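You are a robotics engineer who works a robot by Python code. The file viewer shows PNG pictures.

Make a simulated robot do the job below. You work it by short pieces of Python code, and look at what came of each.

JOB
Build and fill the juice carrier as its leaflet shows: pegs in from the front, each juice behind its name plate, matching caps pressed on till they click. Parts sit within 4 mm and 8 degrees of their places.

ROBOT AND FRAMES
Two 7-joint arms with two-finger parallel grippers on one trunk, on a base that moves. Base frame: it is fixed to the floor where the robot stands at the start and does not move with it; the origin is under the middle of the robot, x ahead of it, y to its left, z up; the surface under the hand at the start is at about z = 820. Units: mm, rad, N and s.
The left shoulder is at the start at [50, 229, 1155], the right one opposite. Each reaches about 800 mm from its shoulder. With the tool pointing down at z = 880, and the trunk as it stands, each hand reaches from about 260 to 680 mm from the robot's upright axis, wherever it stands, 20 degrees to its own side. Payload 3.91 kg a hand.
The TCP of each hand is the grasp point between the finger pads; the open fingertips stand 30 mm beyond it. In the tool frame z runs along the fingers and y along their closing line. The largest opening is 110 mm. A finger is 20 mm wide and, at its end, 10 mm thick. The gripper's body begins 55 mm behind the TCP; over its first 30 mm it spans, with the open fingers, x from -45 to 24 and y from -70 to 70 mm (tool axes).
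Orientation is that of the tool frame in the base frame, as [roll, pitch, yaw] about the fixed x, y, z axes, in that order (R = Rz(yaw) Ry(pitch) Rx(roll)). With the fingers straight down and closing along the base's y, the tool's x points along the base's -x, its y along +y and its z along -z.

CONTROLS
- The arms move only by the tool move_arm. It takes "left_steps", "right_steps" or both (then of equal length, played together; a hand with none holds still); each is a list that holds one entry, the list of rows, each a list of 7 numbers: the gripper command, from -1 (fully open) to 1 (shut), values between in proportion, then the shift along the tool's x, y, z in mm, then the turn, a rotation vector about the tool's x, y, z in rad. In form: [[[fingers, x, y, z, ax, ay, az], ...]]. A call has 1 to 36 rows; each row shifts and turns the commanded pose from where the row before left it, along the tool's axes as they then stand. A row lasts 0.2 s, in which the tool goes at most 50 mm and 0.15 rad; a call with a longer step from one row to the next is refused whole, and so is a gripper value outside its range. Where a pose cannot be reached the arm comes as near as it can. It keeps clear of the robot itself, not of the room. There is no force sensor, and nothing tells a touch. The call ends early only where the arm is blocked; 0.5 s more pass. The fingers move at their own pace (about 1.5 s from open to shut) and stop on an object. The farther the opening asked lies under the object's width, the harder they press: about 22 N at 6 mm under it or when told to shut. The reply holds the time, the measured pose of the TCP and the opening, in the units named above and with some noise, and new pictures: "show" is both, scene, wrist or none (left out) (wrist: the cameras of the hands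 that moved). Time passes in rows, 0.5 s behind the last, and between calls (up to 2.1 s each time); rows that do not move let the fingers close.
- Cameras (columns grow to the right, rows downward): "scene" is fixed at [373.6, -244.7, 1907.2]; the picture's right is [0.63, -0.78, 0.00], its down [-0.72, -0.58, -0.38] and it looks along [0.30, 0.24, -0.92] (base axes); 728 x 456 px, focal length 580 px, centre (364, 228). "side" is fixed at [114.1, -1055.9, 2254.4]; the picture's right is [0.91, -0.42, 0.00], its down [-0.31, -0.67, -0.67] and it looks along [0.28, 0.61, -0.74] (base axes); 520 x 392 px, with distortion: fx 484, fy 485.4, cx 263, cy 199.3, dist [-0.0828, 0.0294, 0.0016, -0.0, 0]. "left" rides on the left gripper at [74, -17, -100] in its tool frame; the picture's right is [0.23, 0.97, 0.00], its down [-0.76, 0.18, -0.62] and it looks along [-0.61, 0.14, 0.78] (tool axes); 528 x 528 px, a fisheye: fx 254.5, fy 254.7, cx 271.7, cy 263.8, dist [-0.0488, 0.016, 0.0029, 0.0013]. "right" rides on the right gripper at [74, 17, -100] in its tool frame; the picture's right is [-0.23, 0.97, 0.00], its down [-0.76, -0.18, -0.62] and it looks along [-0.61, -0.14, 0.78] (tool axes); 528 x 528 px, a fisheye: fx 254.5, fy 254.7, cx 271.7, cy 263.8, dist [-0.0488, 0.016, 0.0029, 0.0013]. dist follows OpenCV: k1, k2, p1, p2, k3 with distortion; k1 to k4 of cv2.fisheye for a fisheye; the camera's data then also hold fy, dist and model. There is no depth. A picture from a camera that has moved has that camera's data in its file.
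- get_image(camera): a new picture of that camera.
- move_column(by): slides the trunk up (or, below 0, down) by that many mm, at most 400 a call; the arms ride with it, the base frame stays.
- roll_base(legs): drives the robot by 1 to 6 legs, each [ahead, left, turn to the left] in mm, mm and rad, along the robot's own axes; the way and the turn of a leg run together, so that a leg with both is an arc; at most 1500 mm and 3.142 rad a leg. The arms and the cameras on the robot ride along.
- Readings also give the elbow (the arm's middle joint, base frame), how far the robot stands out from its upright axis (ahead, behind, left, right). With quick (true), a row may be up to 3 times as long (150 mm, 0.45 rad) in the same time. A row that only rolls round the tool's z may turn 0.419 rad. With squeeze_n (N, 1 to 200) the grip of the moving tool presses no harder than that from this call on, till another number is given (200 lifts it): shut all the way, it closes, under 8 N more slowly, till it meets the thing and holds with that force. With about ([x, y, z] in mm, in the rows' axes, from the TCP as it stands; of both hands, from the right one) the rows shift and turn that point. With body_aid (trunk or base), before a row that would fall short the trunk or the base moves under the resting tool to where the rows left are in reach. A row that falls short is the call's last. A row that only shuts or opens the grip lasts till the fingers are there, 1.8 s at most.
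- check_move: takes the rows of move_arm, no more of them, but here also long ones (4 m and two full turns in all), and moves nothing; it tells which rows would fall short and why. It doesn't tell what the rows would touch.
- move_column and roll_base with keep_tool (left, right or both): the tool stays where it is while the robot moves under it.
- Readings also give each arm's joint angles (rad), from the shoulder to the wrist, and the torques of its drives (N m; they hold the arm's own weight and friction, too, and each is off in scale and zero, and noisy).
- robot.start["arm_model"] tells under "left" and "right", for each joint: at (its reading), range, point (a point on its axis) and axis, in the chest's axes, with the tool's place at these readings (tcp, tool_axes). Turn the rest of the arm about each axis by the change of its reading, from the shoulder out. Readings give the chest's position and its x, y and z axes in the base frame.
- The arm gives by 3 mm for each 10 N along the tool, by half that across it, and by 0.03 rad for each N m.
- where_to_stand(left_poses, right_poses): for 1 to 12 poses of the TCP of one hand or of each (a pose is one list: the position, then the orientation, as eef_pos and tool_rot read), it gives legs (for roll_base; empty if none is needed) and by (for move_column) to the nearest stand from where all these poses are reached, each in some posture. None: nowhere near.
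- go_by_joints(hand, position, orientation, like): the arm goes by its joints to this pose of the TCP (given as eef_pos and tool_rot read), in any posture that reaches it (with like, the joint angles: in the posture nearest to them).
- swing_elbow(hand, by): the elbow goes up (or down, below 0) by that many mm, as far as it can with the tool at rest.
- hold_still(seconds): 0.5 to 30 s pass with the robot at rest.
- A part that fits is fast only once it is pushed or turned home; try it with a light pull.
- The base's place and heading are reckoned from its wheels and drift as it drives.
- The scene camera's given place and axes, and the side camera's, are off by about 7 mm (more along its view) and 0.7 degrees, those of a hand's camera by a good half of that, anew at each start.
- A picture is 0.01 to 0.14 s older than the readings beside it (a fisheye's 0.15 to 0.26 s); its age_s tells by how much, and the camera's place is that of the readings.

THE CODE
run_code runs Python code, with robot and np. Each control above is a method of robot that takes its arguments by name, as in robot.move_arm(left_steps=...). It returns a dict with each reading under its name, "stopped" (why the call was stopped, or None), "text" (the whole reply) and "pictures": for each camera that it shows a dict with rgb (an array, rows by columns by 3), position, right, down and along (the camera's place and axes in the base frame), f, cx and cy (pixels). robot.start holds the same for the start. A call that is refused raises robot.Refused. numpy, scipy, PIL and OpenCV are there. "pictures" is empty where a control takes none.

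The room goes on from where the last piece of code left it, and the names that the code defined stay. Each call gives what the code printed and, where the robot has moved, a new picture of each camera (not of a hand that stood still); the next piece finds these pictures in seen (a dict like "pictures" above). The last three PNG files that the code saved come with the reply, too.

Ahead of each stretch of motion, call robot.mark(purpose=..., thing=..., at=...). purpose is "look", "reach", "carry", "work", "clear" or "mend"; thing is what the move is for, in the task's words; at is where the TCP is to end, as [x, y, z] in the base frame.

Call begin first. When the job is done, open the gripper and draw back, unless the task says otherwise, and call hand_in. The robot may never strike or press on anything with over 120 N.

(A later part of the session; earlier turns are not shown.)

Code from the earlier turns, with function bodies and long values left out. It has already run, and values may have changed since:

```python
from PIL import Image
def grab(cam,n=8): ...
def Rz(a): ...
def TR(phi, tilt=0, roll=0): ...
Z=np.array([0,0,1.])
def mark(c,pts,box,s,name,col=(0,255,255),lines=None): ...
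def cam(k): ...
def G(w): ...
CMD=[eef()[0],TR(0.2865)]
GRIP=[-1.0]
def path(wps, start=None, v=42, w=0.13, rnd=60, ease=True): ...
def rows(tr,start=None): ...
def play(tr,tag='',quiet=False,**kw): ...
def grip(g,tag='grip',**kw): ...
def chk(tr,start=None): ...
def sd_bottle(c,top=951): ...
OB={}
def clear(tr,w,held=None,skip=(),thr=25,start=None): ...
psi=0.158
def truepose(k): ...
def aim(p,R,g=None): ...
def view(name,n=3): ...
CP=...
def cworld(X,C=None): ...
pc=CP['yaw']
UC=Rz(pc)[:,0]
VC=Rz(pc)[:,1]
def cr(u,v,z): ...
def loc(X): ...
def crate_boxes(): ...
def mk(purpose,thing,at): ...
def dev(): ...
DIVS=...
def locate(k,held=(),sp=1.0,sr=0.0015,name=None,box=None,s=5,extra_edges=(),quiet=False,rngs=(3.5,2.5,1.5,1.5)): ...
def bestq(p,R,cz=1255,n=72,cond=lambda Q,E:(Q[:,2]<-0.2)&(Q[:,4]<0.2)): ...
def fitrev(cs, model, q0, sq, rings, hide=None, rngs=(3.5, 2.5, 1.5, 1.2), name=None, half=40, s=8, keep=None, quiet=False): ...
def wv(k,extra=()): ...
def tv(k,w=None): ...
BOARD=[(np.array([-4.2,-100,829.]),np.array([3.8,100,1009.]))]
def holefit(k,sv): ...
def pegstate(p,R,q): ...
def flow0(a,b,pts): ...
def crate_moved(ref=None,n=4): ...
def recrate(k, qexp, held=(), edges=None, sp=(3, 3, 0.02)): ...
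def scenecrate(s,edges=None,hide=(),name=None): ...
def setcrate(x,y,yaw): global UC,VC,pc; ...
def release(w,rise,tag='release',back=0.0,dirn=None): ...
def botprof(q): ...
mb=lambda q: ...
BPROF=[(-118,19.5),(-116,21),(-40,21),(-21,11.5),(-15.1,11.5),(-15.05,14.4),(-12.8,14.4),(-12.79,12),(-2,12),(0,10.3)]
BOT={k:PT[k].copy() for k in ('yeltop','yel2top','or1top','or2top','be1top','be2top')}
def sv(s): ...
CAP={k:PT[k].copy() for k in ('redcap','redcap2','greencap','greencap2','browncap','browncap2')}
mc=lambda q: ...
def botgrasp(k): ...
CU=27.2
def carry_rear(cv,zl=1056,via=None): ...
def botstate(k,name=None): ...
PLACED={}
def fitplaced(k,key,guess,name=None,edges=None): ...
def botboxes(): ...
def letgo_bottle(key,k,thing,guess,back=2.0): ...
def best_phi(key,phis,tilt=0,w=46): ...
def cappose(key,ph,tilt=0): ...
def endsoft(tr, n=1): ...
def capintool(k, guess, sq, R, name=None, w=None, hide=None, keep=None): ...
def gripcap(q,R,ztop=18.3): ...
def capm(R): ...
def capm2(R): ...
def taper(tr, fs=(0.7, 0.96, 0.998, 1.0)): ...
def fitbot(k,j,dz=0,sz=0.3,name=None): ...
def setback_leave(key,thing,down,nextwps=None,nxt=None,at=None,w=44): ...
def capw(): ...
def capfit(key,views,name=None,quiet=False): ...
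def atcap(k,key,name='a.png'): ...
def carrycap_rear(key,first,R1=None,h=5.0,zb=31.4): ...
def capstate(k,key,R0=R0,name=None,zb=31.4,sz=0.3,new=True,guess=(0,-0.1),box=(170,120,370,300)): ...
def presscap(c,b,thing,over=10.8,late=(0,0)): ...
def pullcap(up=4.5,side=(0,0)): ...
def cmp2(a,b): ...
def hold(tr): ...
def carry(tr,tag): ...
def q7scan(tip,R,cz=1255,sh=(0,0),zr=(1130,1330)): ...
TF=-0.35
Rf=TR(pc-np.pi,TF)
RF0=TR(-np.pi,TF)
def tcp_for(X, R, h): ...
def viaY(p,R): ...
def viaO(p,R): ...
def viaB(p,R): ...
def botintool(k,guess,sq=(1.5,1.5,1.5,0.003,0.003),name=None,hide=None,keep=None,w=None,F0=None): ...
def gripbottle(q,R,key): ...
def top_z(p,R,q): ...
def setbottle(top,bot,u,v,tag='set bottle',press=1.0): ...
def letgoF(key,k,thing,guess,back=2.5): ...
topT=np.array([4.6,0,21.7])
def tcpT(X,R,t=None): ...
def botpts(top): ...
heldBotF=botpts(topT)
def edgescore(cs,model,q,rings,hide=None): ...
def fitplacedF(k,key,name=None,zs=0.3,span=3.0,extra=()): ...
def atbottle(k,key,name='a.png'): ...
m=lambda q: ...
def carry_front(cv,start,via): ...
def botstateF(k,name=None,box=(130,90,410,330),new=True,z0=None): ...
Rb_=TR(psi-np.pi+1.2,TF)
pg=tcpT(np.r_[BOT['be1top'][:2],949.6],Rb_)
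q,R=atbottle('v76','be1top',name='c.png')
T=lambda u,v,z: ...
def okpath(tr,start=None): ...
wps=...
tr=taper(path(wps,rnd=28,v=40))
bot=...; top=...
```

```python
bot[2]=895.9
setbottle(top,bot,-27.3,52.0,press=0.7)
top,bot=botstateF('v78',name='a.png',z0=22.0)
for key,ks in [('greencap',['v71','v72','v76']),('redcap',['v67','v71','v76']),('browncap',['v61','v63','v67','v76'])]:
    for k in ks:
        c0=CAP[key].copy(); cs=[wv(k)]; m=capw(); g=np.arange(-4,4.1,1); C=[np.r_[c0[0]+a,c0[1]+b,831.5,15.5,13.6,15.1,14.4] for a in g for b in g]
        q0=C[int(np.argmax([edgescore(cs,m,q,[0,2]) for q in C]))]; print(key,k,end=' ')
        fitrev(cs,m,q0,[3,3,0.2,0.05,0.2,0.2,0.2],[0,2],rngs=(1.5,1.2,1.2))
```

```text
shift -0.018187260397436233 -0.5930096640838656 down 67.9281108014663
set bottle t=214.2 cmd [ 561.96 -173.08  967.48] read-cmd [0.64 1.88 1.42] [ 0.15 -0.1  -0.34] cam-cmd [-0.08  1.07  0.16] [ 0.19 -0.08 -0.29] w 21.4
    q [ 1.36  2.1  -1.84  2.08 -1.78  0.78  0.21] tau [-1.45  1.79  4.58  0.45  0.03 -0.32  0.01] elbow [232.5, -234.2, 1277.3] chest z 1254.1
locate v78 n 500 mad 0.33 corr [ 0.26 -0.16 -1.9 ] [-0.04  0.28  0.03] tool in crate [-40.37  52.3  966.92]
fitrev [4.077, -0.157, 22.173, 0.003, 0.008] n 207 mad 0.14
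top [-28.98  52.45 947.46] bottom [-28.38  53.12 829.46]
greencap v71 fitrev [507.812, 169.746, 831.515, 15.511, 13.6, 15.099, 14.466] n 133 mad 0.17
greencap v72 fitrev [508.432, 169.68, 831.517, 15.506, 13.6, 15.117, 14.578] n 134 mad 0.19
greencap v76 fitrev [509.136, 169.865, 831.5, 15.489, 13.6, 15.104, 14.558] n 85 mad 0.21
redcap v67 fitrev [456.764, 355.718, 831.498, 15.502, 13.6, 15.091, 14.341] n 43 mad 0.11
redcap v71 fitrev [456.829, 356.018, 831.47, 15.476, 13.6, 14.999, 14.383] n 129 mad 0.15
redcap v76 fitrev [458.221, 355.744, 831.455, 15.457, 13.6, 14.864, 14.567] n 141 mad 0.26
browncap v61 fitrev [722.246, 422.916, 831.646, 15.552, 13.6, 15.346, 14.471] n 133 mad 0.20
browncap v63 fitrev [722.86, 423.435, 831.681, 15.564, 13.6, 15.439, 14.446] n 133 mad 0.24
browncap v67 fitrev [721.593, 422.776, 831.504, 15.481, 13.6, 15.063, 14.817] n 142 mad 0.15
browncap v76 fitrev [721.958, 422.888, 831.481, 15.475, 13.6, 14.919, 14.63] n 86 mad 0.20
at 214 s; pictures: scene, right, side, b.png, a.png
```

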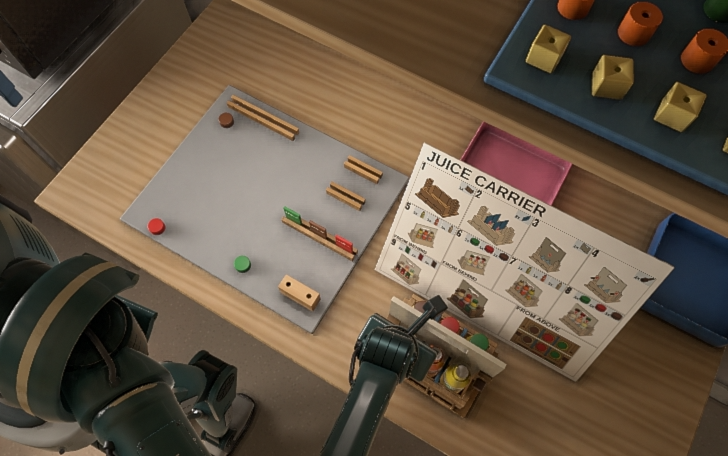

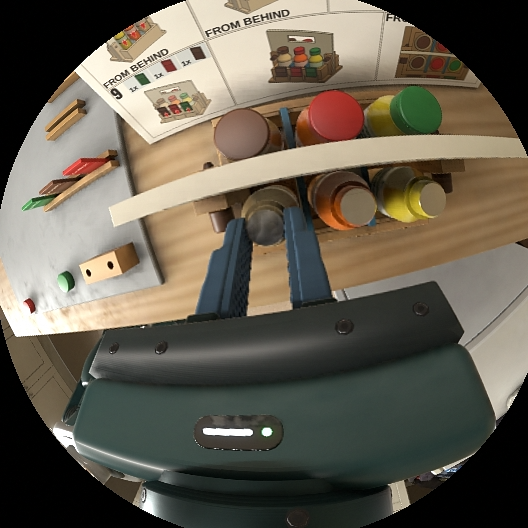

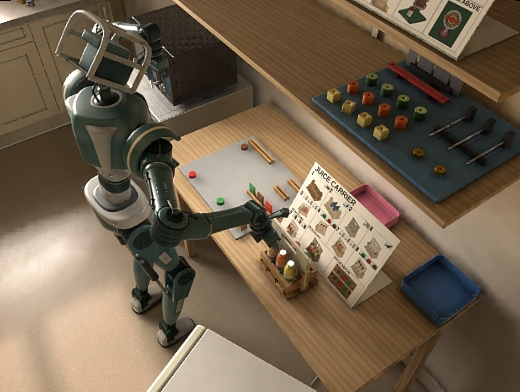

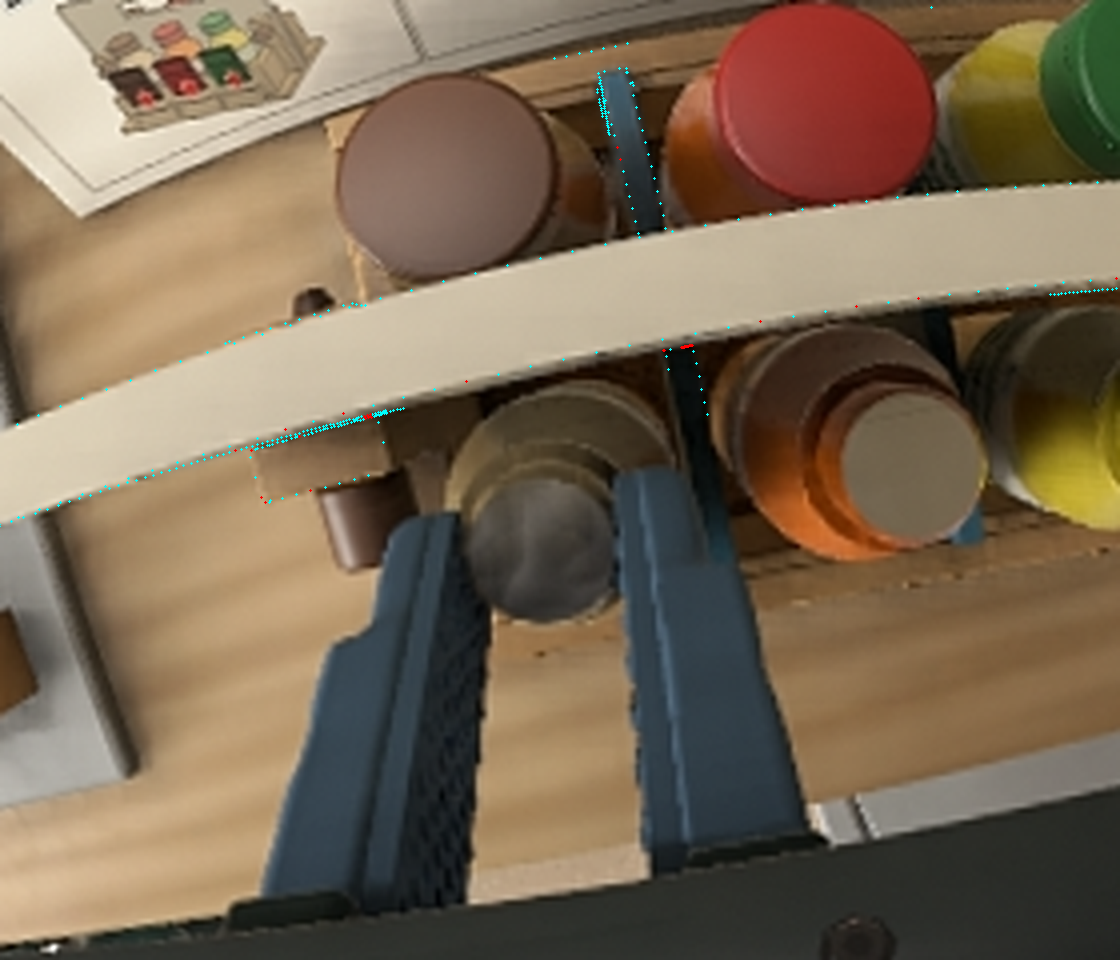

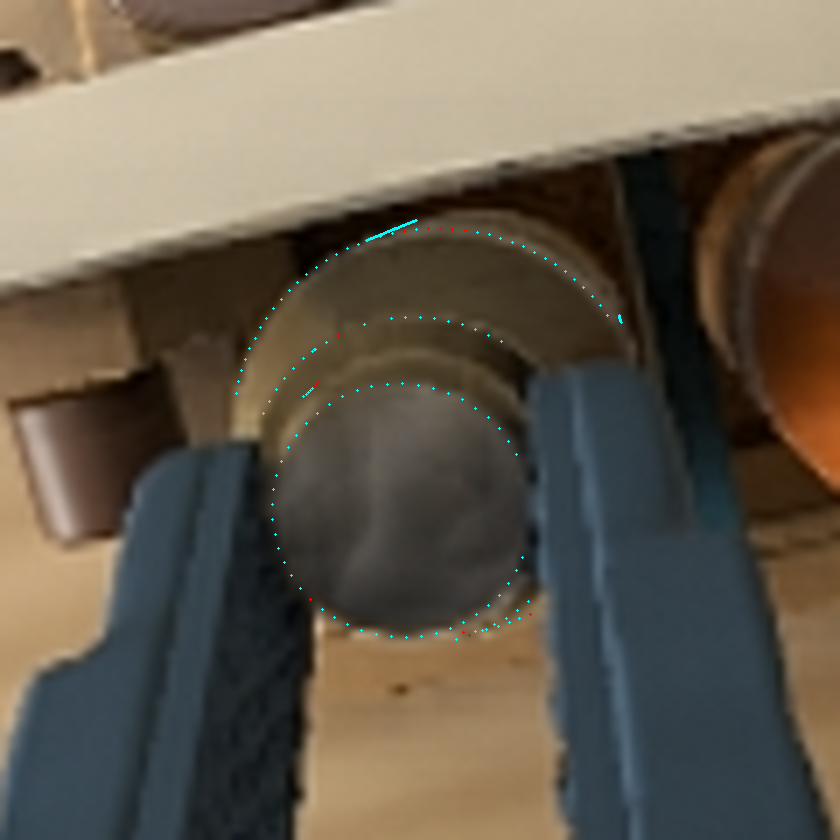

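```python
letgoF('Fb','v79','potato juice bottle',0.5*(top+bot),back=0.7)
CAP['greencap'][:2]=[508.6,169.8]; CAP['redcap'][:2]=[457.3,355.8]; CAP['browncap'][:2]=[722.2,423.0]
capT=np.array([-2.0,0,34.5]); ZM=831.7
BP=np.array([1.3,1.6,-0.4]); Rg=TR(psi-np.pi+1.3,TF); pg=tcpT(np.r_[CAP['greencap'][:2],ZM],Rg,capT)
wps=[(CMD[0]+cr(-6,40,6)-cr(0,0,0),Rf,G(44)),(tcpT(cr(-40,175,975),Rf),TR(pc-np.pi+0.35,TF),G(44)),aim(pg+[8,-25,70],Rg),aim(pg+[0,-2,25],Rg),aim(pg,Rg)]
tr=taper(path(wps,rnd=40,v=44)); clear(tr,44,thr=30); okpath(tr)
```

```text
locate v79 n 570 mad 0.26 corr [ 0.47 -0.52 -2.44] [-0.03  0.15  0.05] tool in crate [-42.98  52.74 995.76]
Fy fitrev [-29.162, -51.907, 946.912] n 321 mad 0.33
Fo fitrev [-27.048, -1.431, 946.857] n 217 mad 0.22
Fb fitrev [-28.618, 52.317, 947.082] n 370 mad 0.19
rows 18 near: {'fing/board': (21.9, 0), 'fing/Fo': (29.0, 0), 'fing/Fb': (20.2, 0), 'fing/table': (8.6, 17)}
check: every row is in reach
at 216 s; pictures: scene, right, side, a.png
```

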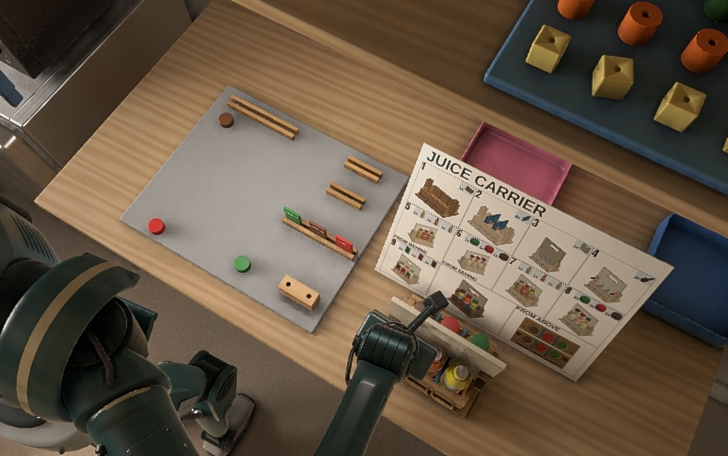

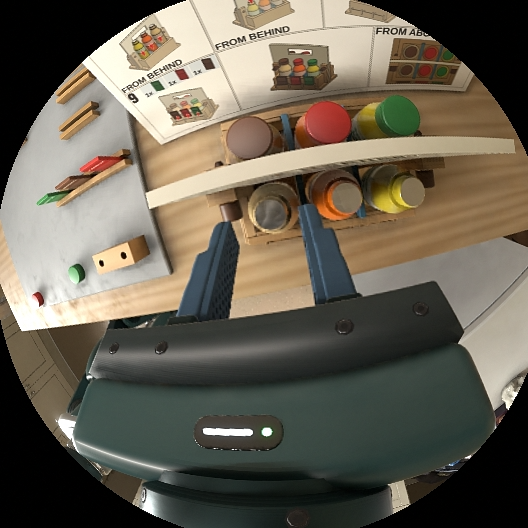

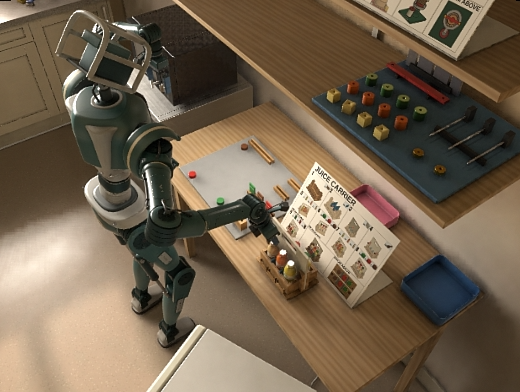

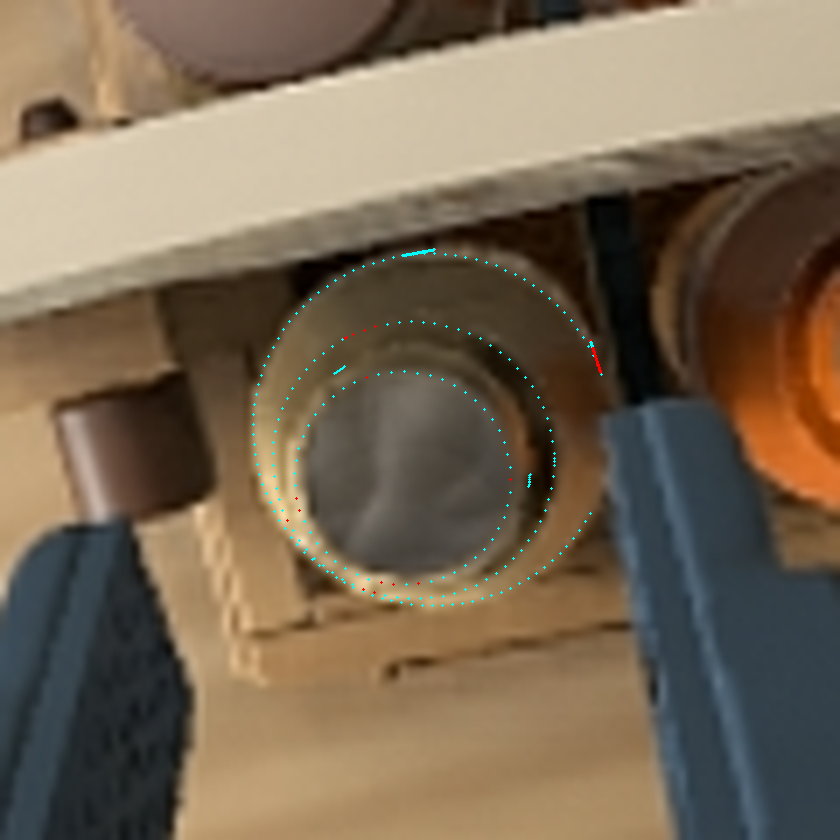

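```python
mk('reach','green cap',pg); play(tr,'to green cap')
CSH=[15.5,13.6,15.1,14.5]
def atcap(k,key,name='a.png'):
    view(k); p,R=truepose(k); e=R.T@(np.r_[CAP[key][:2],ZM]-p); cs=[tv(k)]; m=capm2(R)
    g=np.arange(-3,3.1,0.75); C=[np.r_[e+R.T@[a,b,0],CSH] for a in g for b in g]
    q0=C[int(np.argmax([edgescore(cs,m,q,[0,2]) for q in C]))]
    q=fitrev(cs,m,q0,[2,2,0.5,0.05,0.2,0.1,0.2],[0,2],name=name,half=50,s=8,rngs=(1.5,1.2,1.2)); print('expected',e,'wanted',capT,'cap world',p+R@q[:3]); return q,R
q,R=atcap('v80','greencap')
```

```text
to green cap t=219.6 cmd [506.18 158.31 865.19] read-cmd [0.52 2.09 0.91] [ 0.16 -0.16 -0.05] cam-cmd [ 1.72  0.22 -0.65] [ 0.11 -0.12 -0.1 ] w 44.4
    q [ 1.1   1.19 -1.92  2.25 -2.3   0.76  0.11] tau [ 6.67  2.33  3.75  3.07  0.13 -0.41  0.01] elbow [475.8, -169.4, 1188.2] chest z 1254.7
fitrev [-2.768, 0.257, 35.154, 15.503, 13.6, 15.114, 14.699] n 130 mad 0.21
expected [-2.79 -0.14 35.34] wanted [-2.   0.  34.5] cap world [508.99 169.72 831.88]
at 220 s; pictures: scene, right, side, a.png
```

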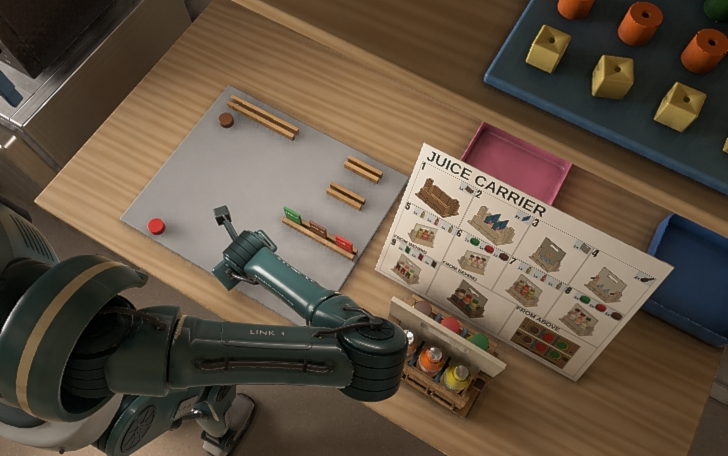

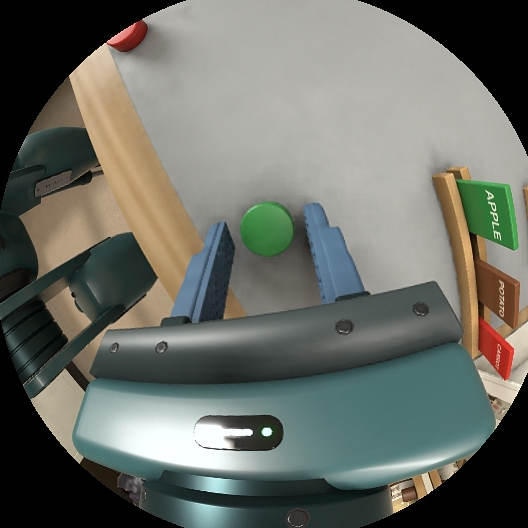

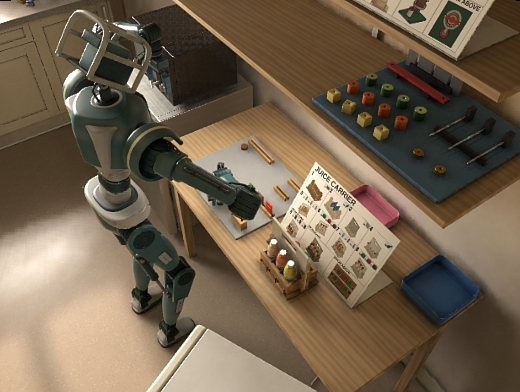

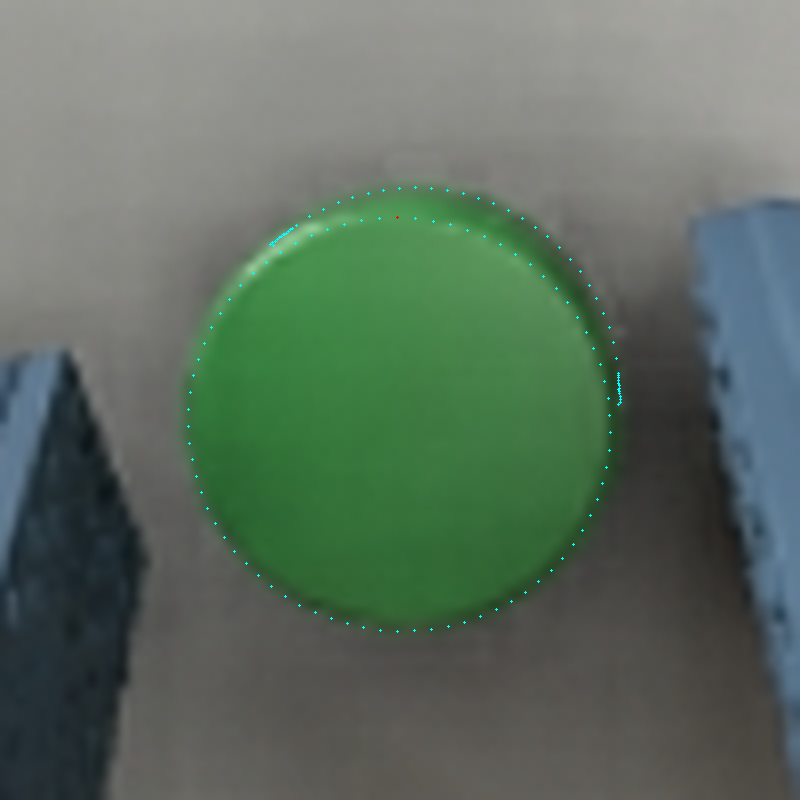

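```python
grip(1.0,'grip cap'); cT=np.array([q[0],0,q[2]])
def cappts(t):
    ax=RF0.T@Z; e1=np.cross(ax,[0,1,0]); e2=np.cross(ax,e1)
    return np.array([t+z*ax+15.5*(np.cos(a)*e1+np.sin(a)*e2) for z in (0,7,15) for a in np.linspace(0,2*np.pi,16,endpoint=False)])
def carrycap_front(key,first,h=5.0):
    B=PLACED[key]; Tc=lambda u,v,z,R=Rf:(tcpT(cr(u,v,z),R,cT),R)
    wps=first+[Tc(-44,140,972,TR(pc-np.pi+0.15,TF)),aim(*Tc(B[0]-5,B[1]+15,970)),aim(*Tc(B[0],B[1],946.8+h))]
    return taper(path(wps,rnd=45,v=42))
BP=np.array([0.8,1.0,-2.6]); PLACED['Fy'][:2]=[-29.0,-51.7]
tr=carrycap_front('Fy',[(CMD[0]+[0,-2,45],CMD[1]),(np.r_[548,70,975],TR(psi-np.pi+0.85,TF))]); clear(tr,30,held=cappts(cT),thr=20,skip=['table'])
def capstateF(k,key,name=None,sz=0.3,new=True,box=(130,100,410,320)):
    if new: view(k)
    P=cappts(cT); hb=[(P.min(0),P.max(0))]
    p,R=locate(k,hb,extra_edges=DIVS+BOARD,name='b.png' if name else None,box=box,s=4)
    q=fitrev([tv(k)],capm2(RF0),np.r_[cT,CSH],[1.5,0.5,sz,0.05,0.2,0.1,0.2],[0,2],quiet=True,name='c.png' if name else None,half=45,s=8)
    c=loc(p+R@q[:3]); ax=Rz(pc).T@R@RF0.T@Z
    print('cap in tool',q[:3],'cap bottom in crate',c,'lean deg',np.degrees(ax[:2]),'off bottle',c-np.r_[PLACED[key][:2],946.8])
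    hide=[(BPROF,cworld(x),np.eye(3)) for j,x in PLACED.items() if j!=key]+[([(0,16.5),(15,16.5)],cworld(c),np.eye(3))]
    fr=(np.array([CP['x'],CP['y'],0]),Rz(CP['yaw'])); cs=[wv(k,[(fr,crate_boxes()+DIVS+BOARD,0.5)])]
    qb=fitrev(cs,lambda q:(BPROF,cworld(q),np.eye(3)),np.r_[PLACED[key][:2],946.9],[1.5,1.5,0.2],[2,6,9],hide=hide,name=name,half=60,s=7,rngs=(2,1.5,1.2))
    return c,qb
if okpath(tr):
    mk('carry','green cap',tcpT(cr(-29,-51.7,935.5),Rf,cT)); carry(tr,'carry green cap')
    c,qb=capstateF('v81','Fy',name='a.png')
    for j in ('Fo','Fb'): print(j,PLACED[j],end=' '); fitplacedF('v81',j,span=1.5)
```

```text
grip cap t=220.4 cmd [506.18 158.31 865.19] read-cmd [1.02 2.29 1.31] [ 0.16 -0.16 -0.05] cam-cmd [0.9  1.91 1.72] [ 0.2  -0.06 -0.09] w 30.2
    q [ 1.1   1.19 -1.92  2.25 -2.3   0.77  0.11] tau [ 6.62  2.68  3.39  3.15  0.22 -0.27 -0.02] elbow [475.8, -169.4, 1188.2] chest z 1254.7
rows 20 near: {'held/board': (10.4, 18), 'fing/board': (15.7, 19), 'fing/Fy': (8.3, 19), 'held/Fy': (5.4, 18), 'fing/Fo': (16.1, 19), 'held/Fo': (19.9, 16)}
check: every row is in reach
carry green cap t=224.5 cmd [ 576.13 -275.56  988.37] read-cmd [0.27 0.96 0.43] [-0.15  0.1  -0.27] cam-cmd [-1.48  2.09  0.56] [-0.05  0.13 -0.33] w 30.2
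    q [ 1.41  2.09 -1.78  1.73 -1.45  0.87 -0.25] tau [-0.92  1.6   5.74 -0.42  0.26 -0.39  0.  ] elbow [232.7, -234.1, 1272.7] chest z 1254.6
locate v81 n 634 mad 0.29 corr [ 0.64 -0.86 -3.96] [ 0.01 -0.36 -0.02] tool in crate [-37.95 -51.83 984.9 ]
cap in tool [-2.81  0.14 35.14] cap bottom in crate [-28.41 -52.1  950.96] lean deg [-0.22  0.12] off bottle [ 0.59 -0.4   4.16]
fitrev [-27.894, -51.51, 946.892] n 135 mad 0.12
Fo [-27.05  -1.43 946.86] fitrev [-25.983, -1.281, 946.779] n 111 mad 0.34
Fb [-28.62  52.32 947.08] fitrev [-27.123, 50.004, 946.511] n 228 mad 0.29
at 225 s; pictures: scene, right, side, b.png, c.png, a.png
```

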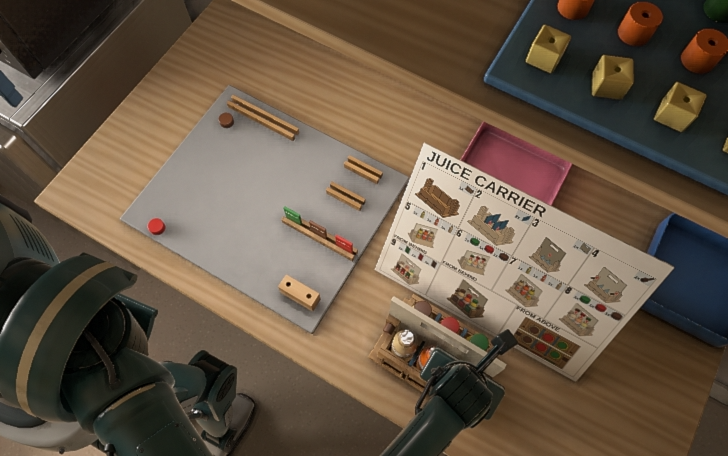

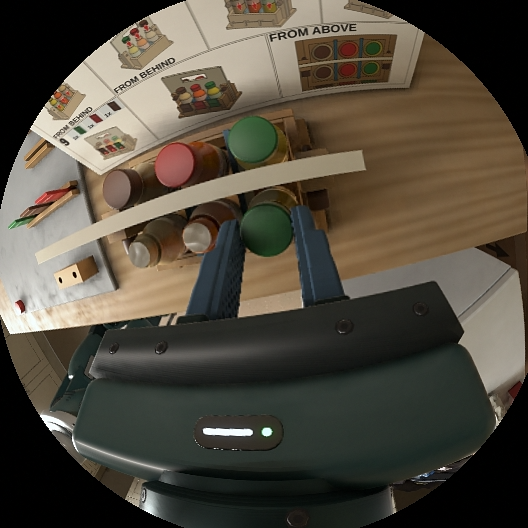

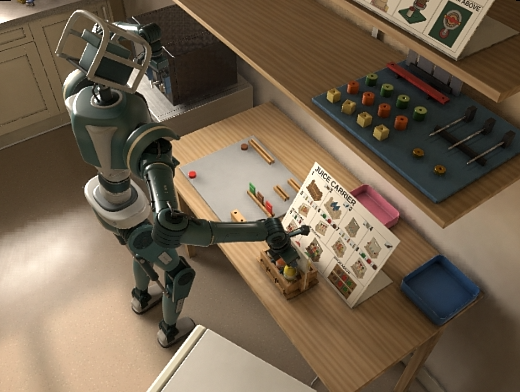

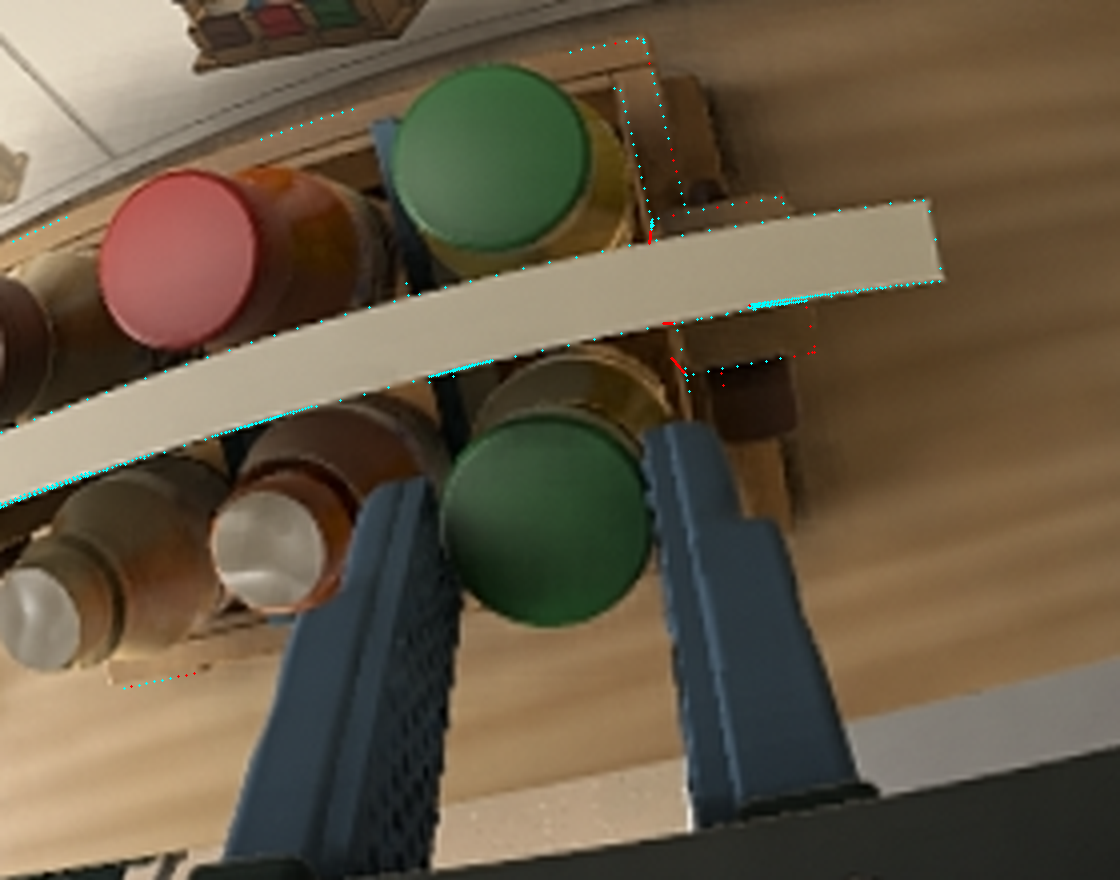

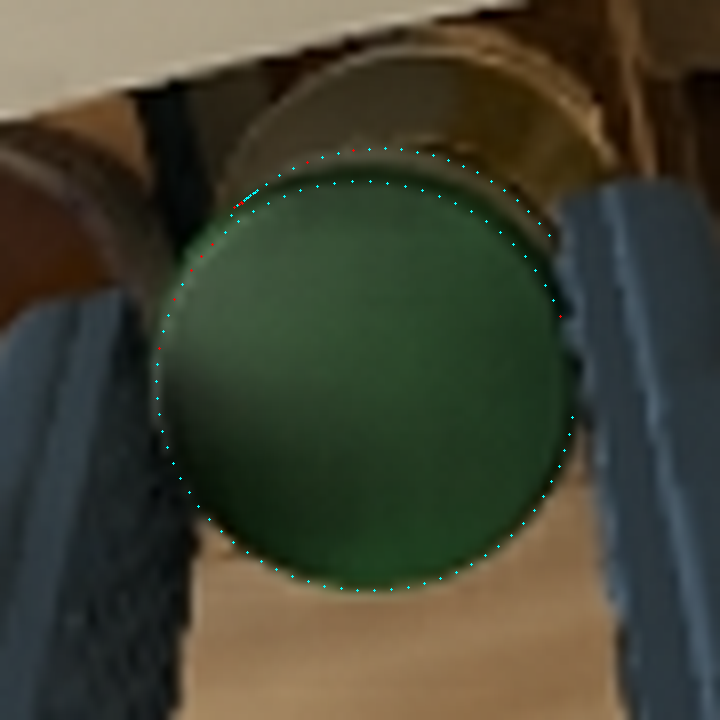

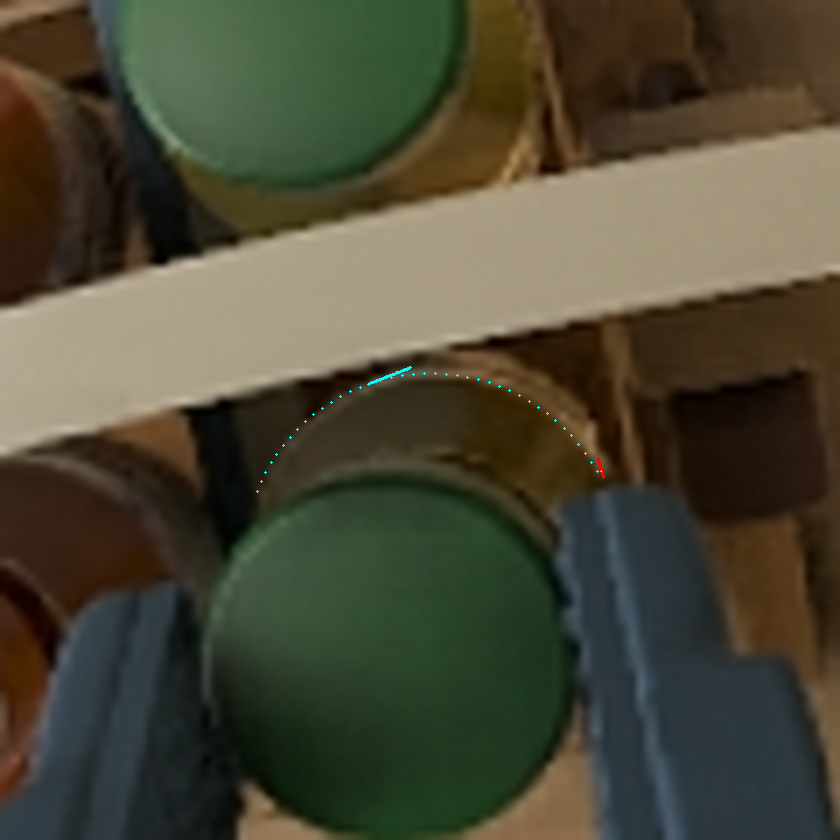

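```python
def presscapF(c,b,thing,h,over=10.8,lean=1.4,extra=(0,0)):
    d=(b[0]-c[0])*UC+(b[1]-c[1])*VC; p1=CMD[0]+d; x=extra[0]*UC+extra[1]*VC
    mk('work',thing,p1-(h+10.8)*Z)
    zs=[(max(h-3,0.5),0,0),(h+1.5,0,0),(h+7,0,0.5),(h+12,0.1,1),(h+10.8+0.65*over,0.65,1),(h+10.8+over,1,1),(h+10.8+over,1,1),(h+10.8+over,1,1)]
    carry([(p1+lean*UC*f+x*g-z*Z,CMD[1],1.0) for z,f,g in zs],'press cap')
presscapF(c,qb,'green cap',5.2,extra=(0.5,-0.4))
c,qb=capstateF('v82','Fy',name='a.png',sz=1.0)
```

```text
press cap t=226.2 cmd [ 578.5  -275.08  961.57] read-cmd [-0.4   1.18  8.63] [-0.38 -0.68 -0.39] cam-cmd [-0.39  2.76  8.05] [-0.35 -0.7  -0.45] w 30.2
    q [ 1.4   2.07 -1.83  1.71 -1.45  0.81 -0.26] tau [-4.38  0.1   0.84  0.14  0.11  0.47  0.04] elbow [242.0, -236.9, 1263.7] chest z 1250.5
locate v82 n 447 mad 0.27 corr [ 0.1  -1.54 -2.61] [ 0.01 -0.19  0.03] tool in crate [-36.71 -52.21 967.4 ]
cap in tool [-2.8   0.13 35.07] cap bottom in crate [-26.82 -52.65 933.63] lean deg [-0.82  0.43] off bottle [  2.18  -0.95 -13.17]
fitrev [-28.46, -52.64, 946.896] n 93 mad 0.15
at 226 s; pictures: scene, right, side, b.png, c.png, a.png
```

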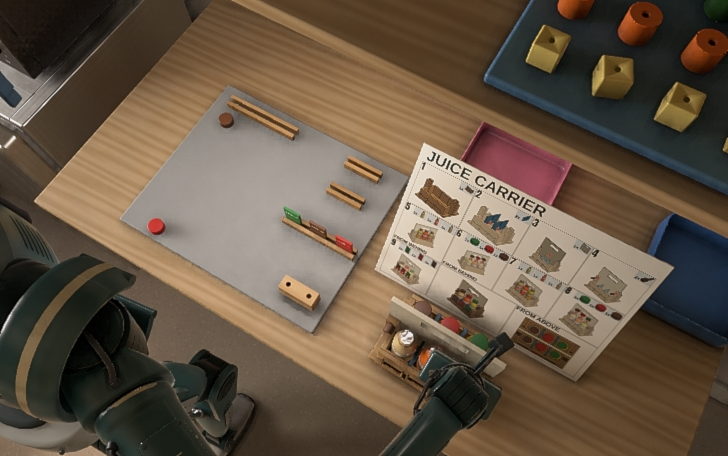

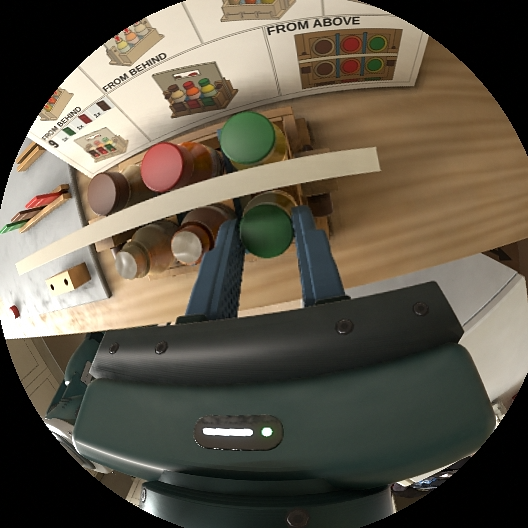

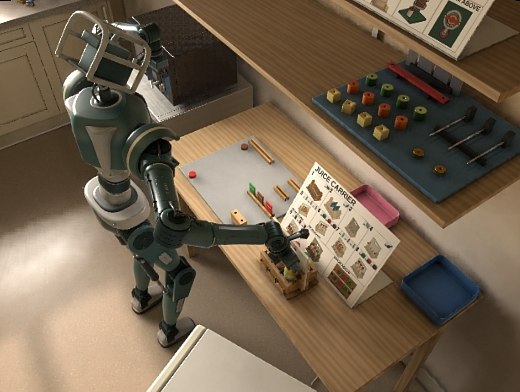

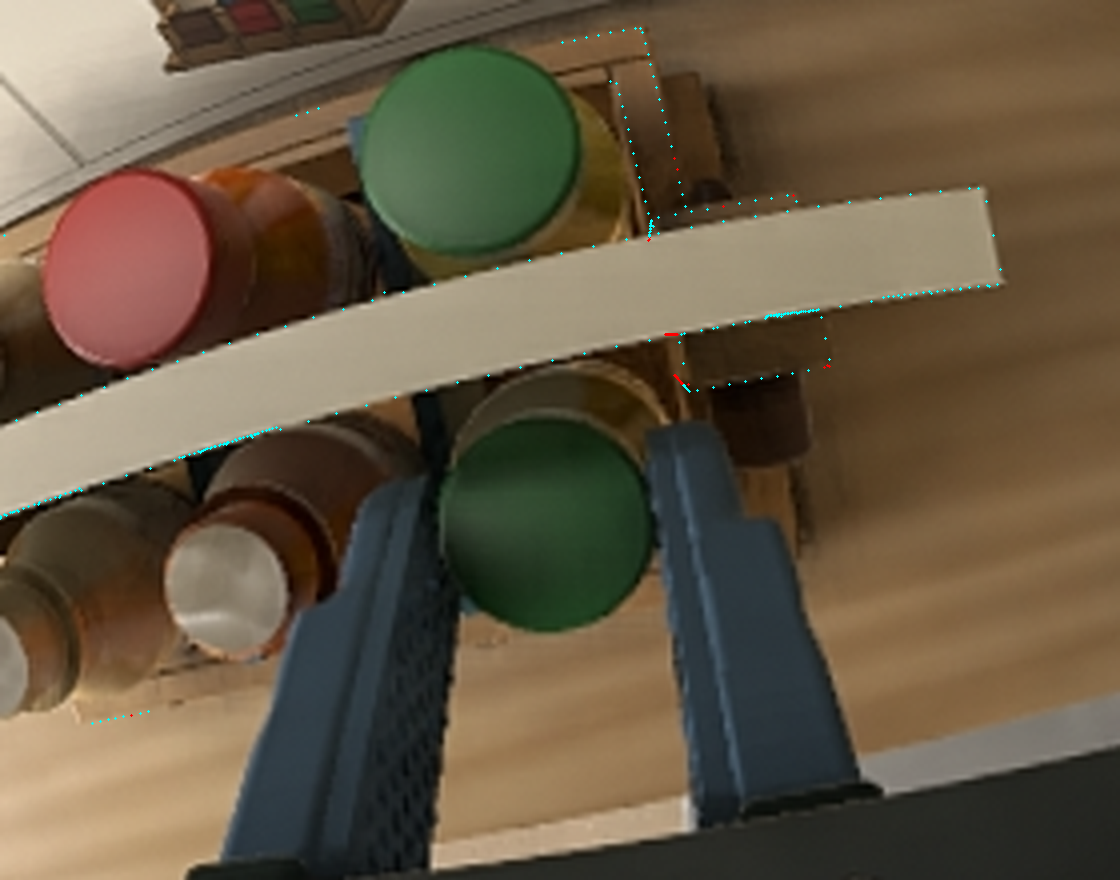

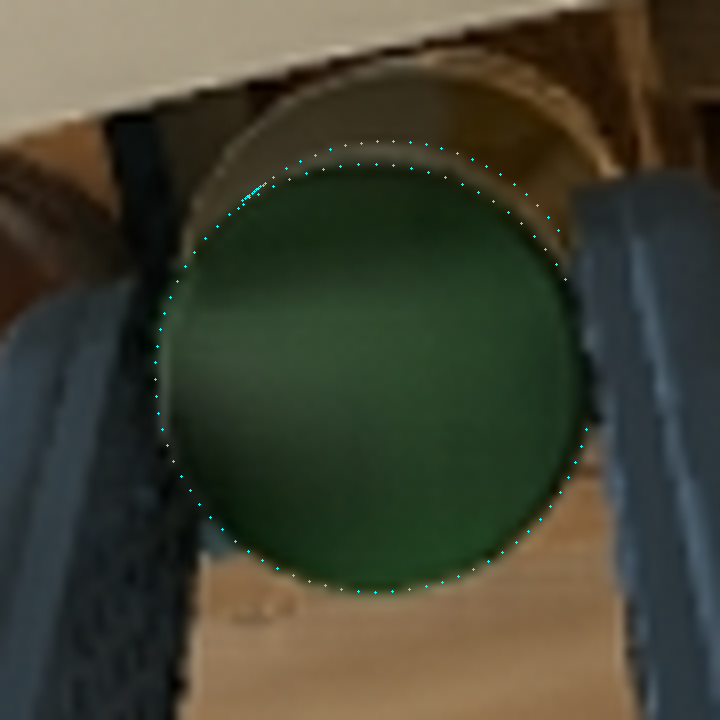

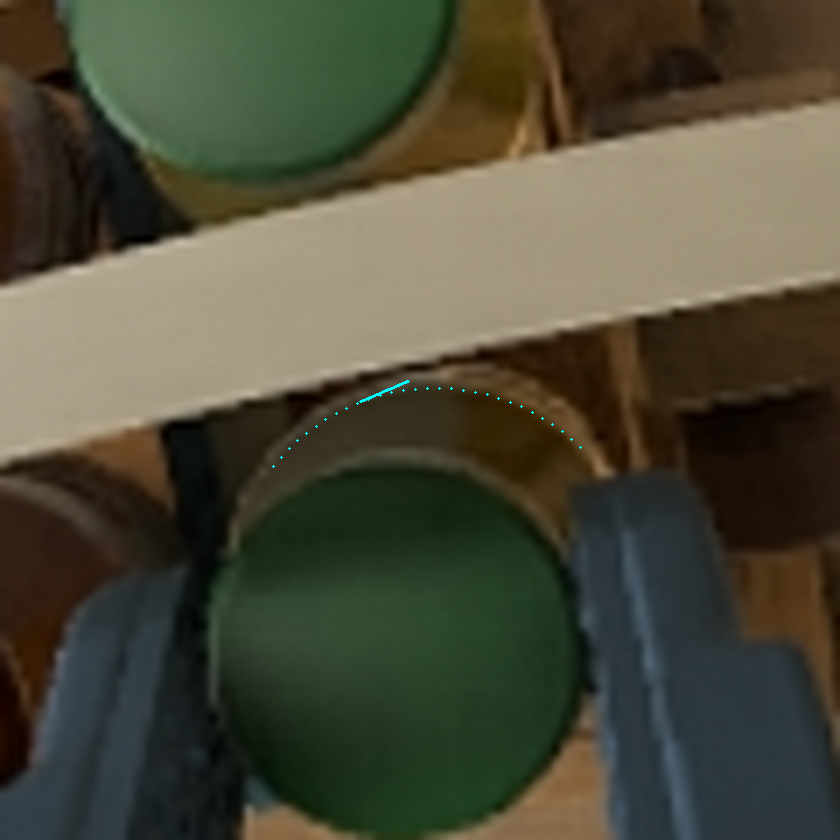

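```python
def pullcap(up=4.5,side=(0,0)):
    s=dev()[2]+1.0+up; p1=CMD[0].copy(); l=side[0]*UC+side[1]*VC
    carry([(p1+f*s*Z+l*f,CMD[1],1.0) for f in (0.42,0.78,0.96,0.998,1)],'pull')
sd0=grab('side',6)[0]
pullcap(up=6,side=(-1.0,0))
def risefit(k,key):
    p,R=truepose(k); c=loc(p+R@cT)
    hide=[(BPROF,cworld(x),np.eye(3)) for j,x in PLACED.items() if j!=key]+[([(0,16.5),(15,16.5)],cworld(c),np.eye(3))]
    fr=(np.array([CP['x'],CP['y'],0]),Rz(CP['yaw'])); cs=[wv(k,[(fr,crate_boxes()+DIVS+BOARD,0.5)])]; return c
view('v83'); P=cappts(cT); p,R=locate('v83',[(P.min(0),P.max(0))],extra_edges=DIVS+BOARD)
def cmp2(a,b,box=(225,170,315,265),s=7):
    A,B_=[mark(cam(k),[],box,s,None) for k in (a,b)]
    A,B_=[(255*(x/255.)**0.7).astype(np.uint8) for x in (A,B_)]
    for im in (A,B_):
        for y in range(0,im.shape[0],35): im[y,::6]=(0,255,255)
    Image.fromarray(np.hstack([A,B_])).save('a.png')
cmp2('v82','v83')
sd1=grab('side',6)[0]
Image.fromarray(np.hstack([np.array(Image.fromarray(s['rgb']).crop((270,245,315,295)).resize((585,650),Image.LANCZOS)) for s in (sd0,sd1)])).save('b.png')
```

```text
pull t=227.3 cmd [ 577.51 -275.2   977.13] read-cmd [ 1.09  3.3  -0.03] [-0.04  0.05 -0.34] cam-cmd [-0.5   2.06 -0.25] [-0.03  0.05 -0.32] w 30.2
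    q [ 1.39  2.08 -1.8   1.72 -1.45  0.84 -0.25] tau [-1.66  1.85  6.3  -0.36  0.18 -0.27  0.03] elbow [238.6, -237.8, 1269.9] chest z 1252.1
locate v83 n 299 mad 0.19 corr [ 0.05 -1.39 -2.63] [0.   0.04 0.03] tool in crate [-37.77 -51.4  974.84]
at 227 s; pictures: scene, right, side, a.png, b.png
```

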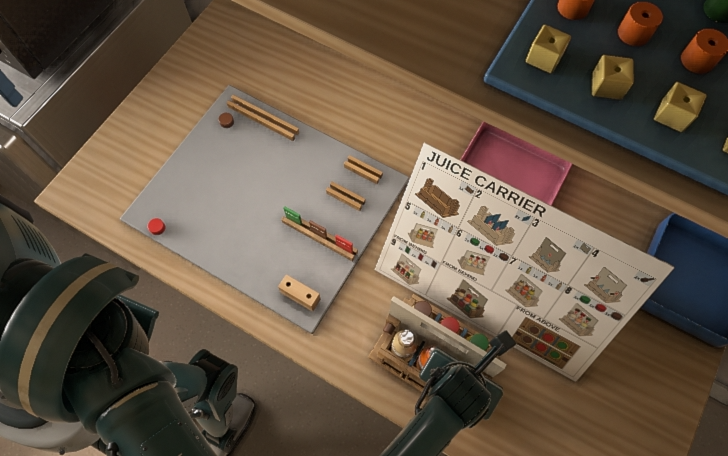

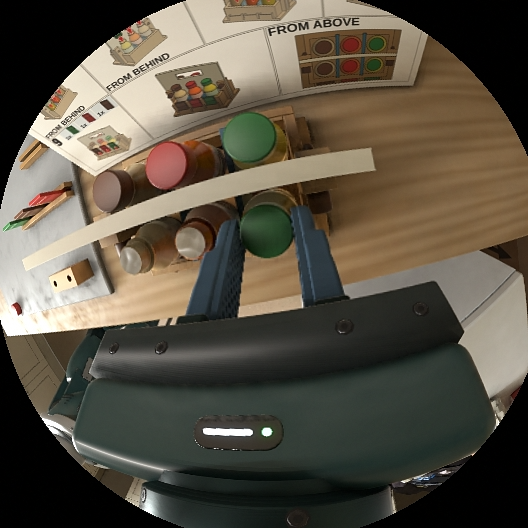

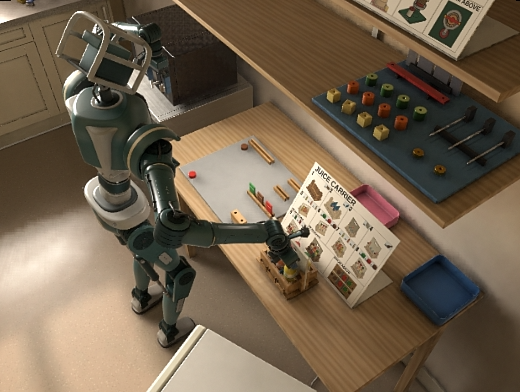

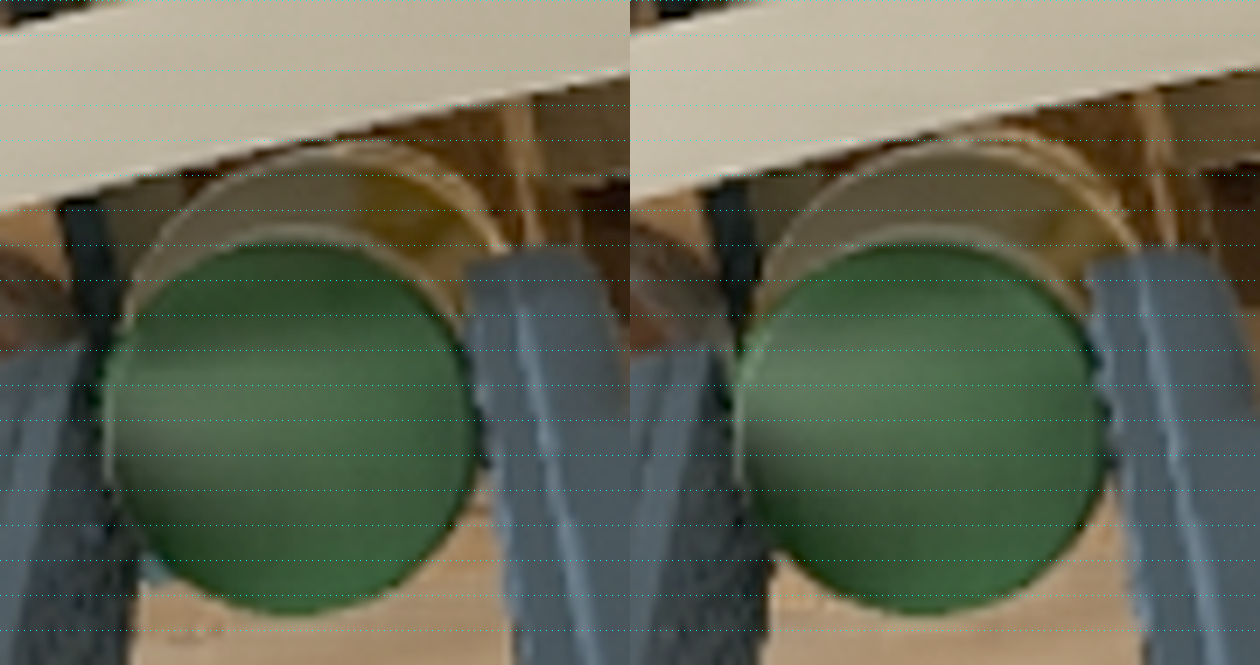

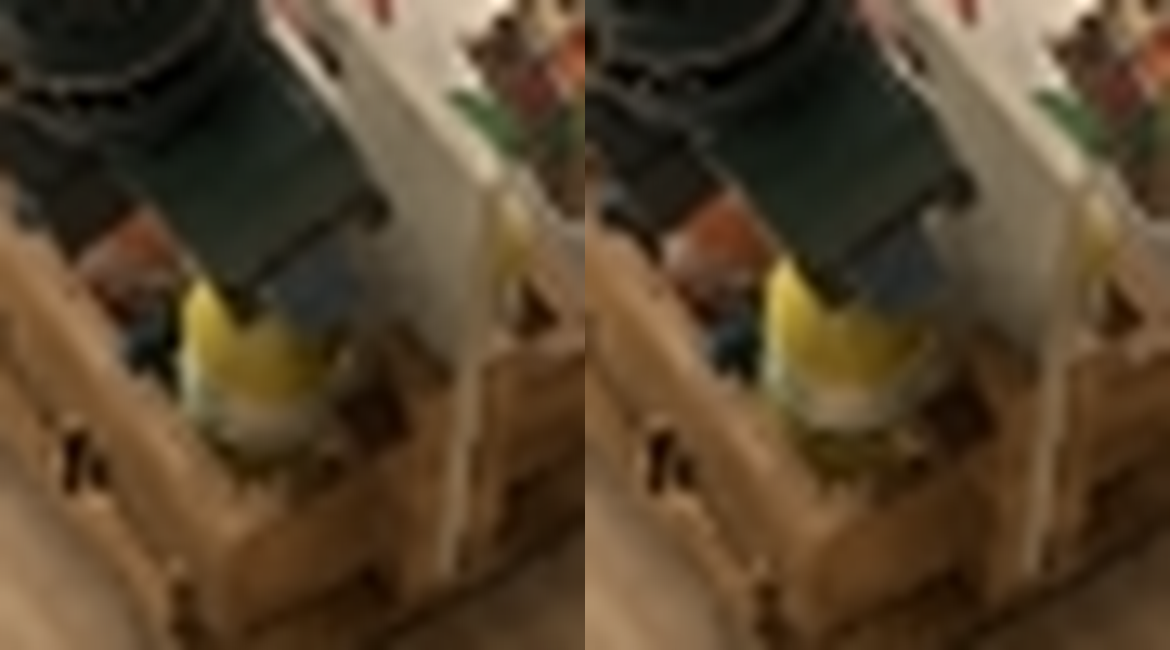

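```python
def setback_leaveF(key,thing,down,w=44,side=(0,0)):
    l=side[0]*UC+side[1]*VC; p1=CMD[0]-down*Z+l
    mk('clear',thing,p1+35*Z)
    play([(CMD[0]+l-0.7*down*Z,CMD[1],1.0),(p1,CMD[1],1.0),(p1,CMD[1],G(w)),(p1+12*Z-1*UC,CMD[1],G(w)),(p1+32*Z-4*UC,CMD[1],G(w))],'let go',quiet=True)
    OB[key]=sd_bottle(cworld(PLACED[key]),953)
BP=np.array([1.3,1.6,-0.1]); Rg=TR(psi-np.pi+1.5,TF); pg=tcpT(np.r_[CAP['redcap'][:2],ZM],Rg,capT)
st=(CMD[0]+24*Z-4*UC,CMD[1])
wps=[(st[0]+cr(-4,35,10)-cr(0,0,0),Rf,G(44)),(tcpT(cr(-36,175,985),Rf),TR(pc-np.pi+0.35,TF),G(44)),(np.r_[535,150,965],TR(psi-np.pi+1.1,TF)),aim(pg+[14,-35,62],Rg),aim(pg+[0,-2,25],Rg),aim(pg,Rg)]
tr=taper(path(wps,start=st,rnd=50,v=46)); clear(tr,44,thr=30,start=st); print(bestq(pg,Rg))
if okpath(tr,st):
    PLACED['Fy'][:2]=[-28.3,-52.3]
    setback_leaveF('Fy','green cap',8.0,side=(0.4,-0.8))
    mk('reach','red cap',pg); play(taper(path(wps,rnd=50,v=46)),'to red cap')
    q,R=atcap('v84','redcap')
```

```text
rows 21 near: {'fing/board': (16.2, 4), 'fing/Fy': (24.0, 0), 'fing/Fo': (24.0, 0), 'fing/Fb': (26.7, 3), 'fing/table': (8.3, 20)}
(np.float64(0.453898154509619), array([ 1.17,  0.5 , -1.94,  2.06, -2.31,  0.96,  0.41]), array([ 568.92,   16.01, 1139.09]))
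check: every row is in reach
to red cap t=233.4 cmd [456.87 344.29 864.89] read-cmd [2.23 2.71 0.61] [-0.06  0.08 -0.37] cam-cmd [3.86 2.21 0.87] [ 0.05  0.17 -0.27] w 44.1
    q [ 1.1   0.52 -1.85  2.06 -2.31  1.01  0.36] tau [10.39 -0.66  4.62  3.23  0.03 -0.39  0.  ] elbow [561.3, 10.9, 1122.8] chest z 1254.2
fitrev [-2.812, -1.634, 35.235, 15.489, 13.6, 15.096, 14.669] n 132 mad 0.20
expected [-3.13 -1.63 35.19] wanted [-2.   0.  34.5] cap world [457.27 356.11 831.77]
at 233 s; pictures: scene, right, side, a.png
```

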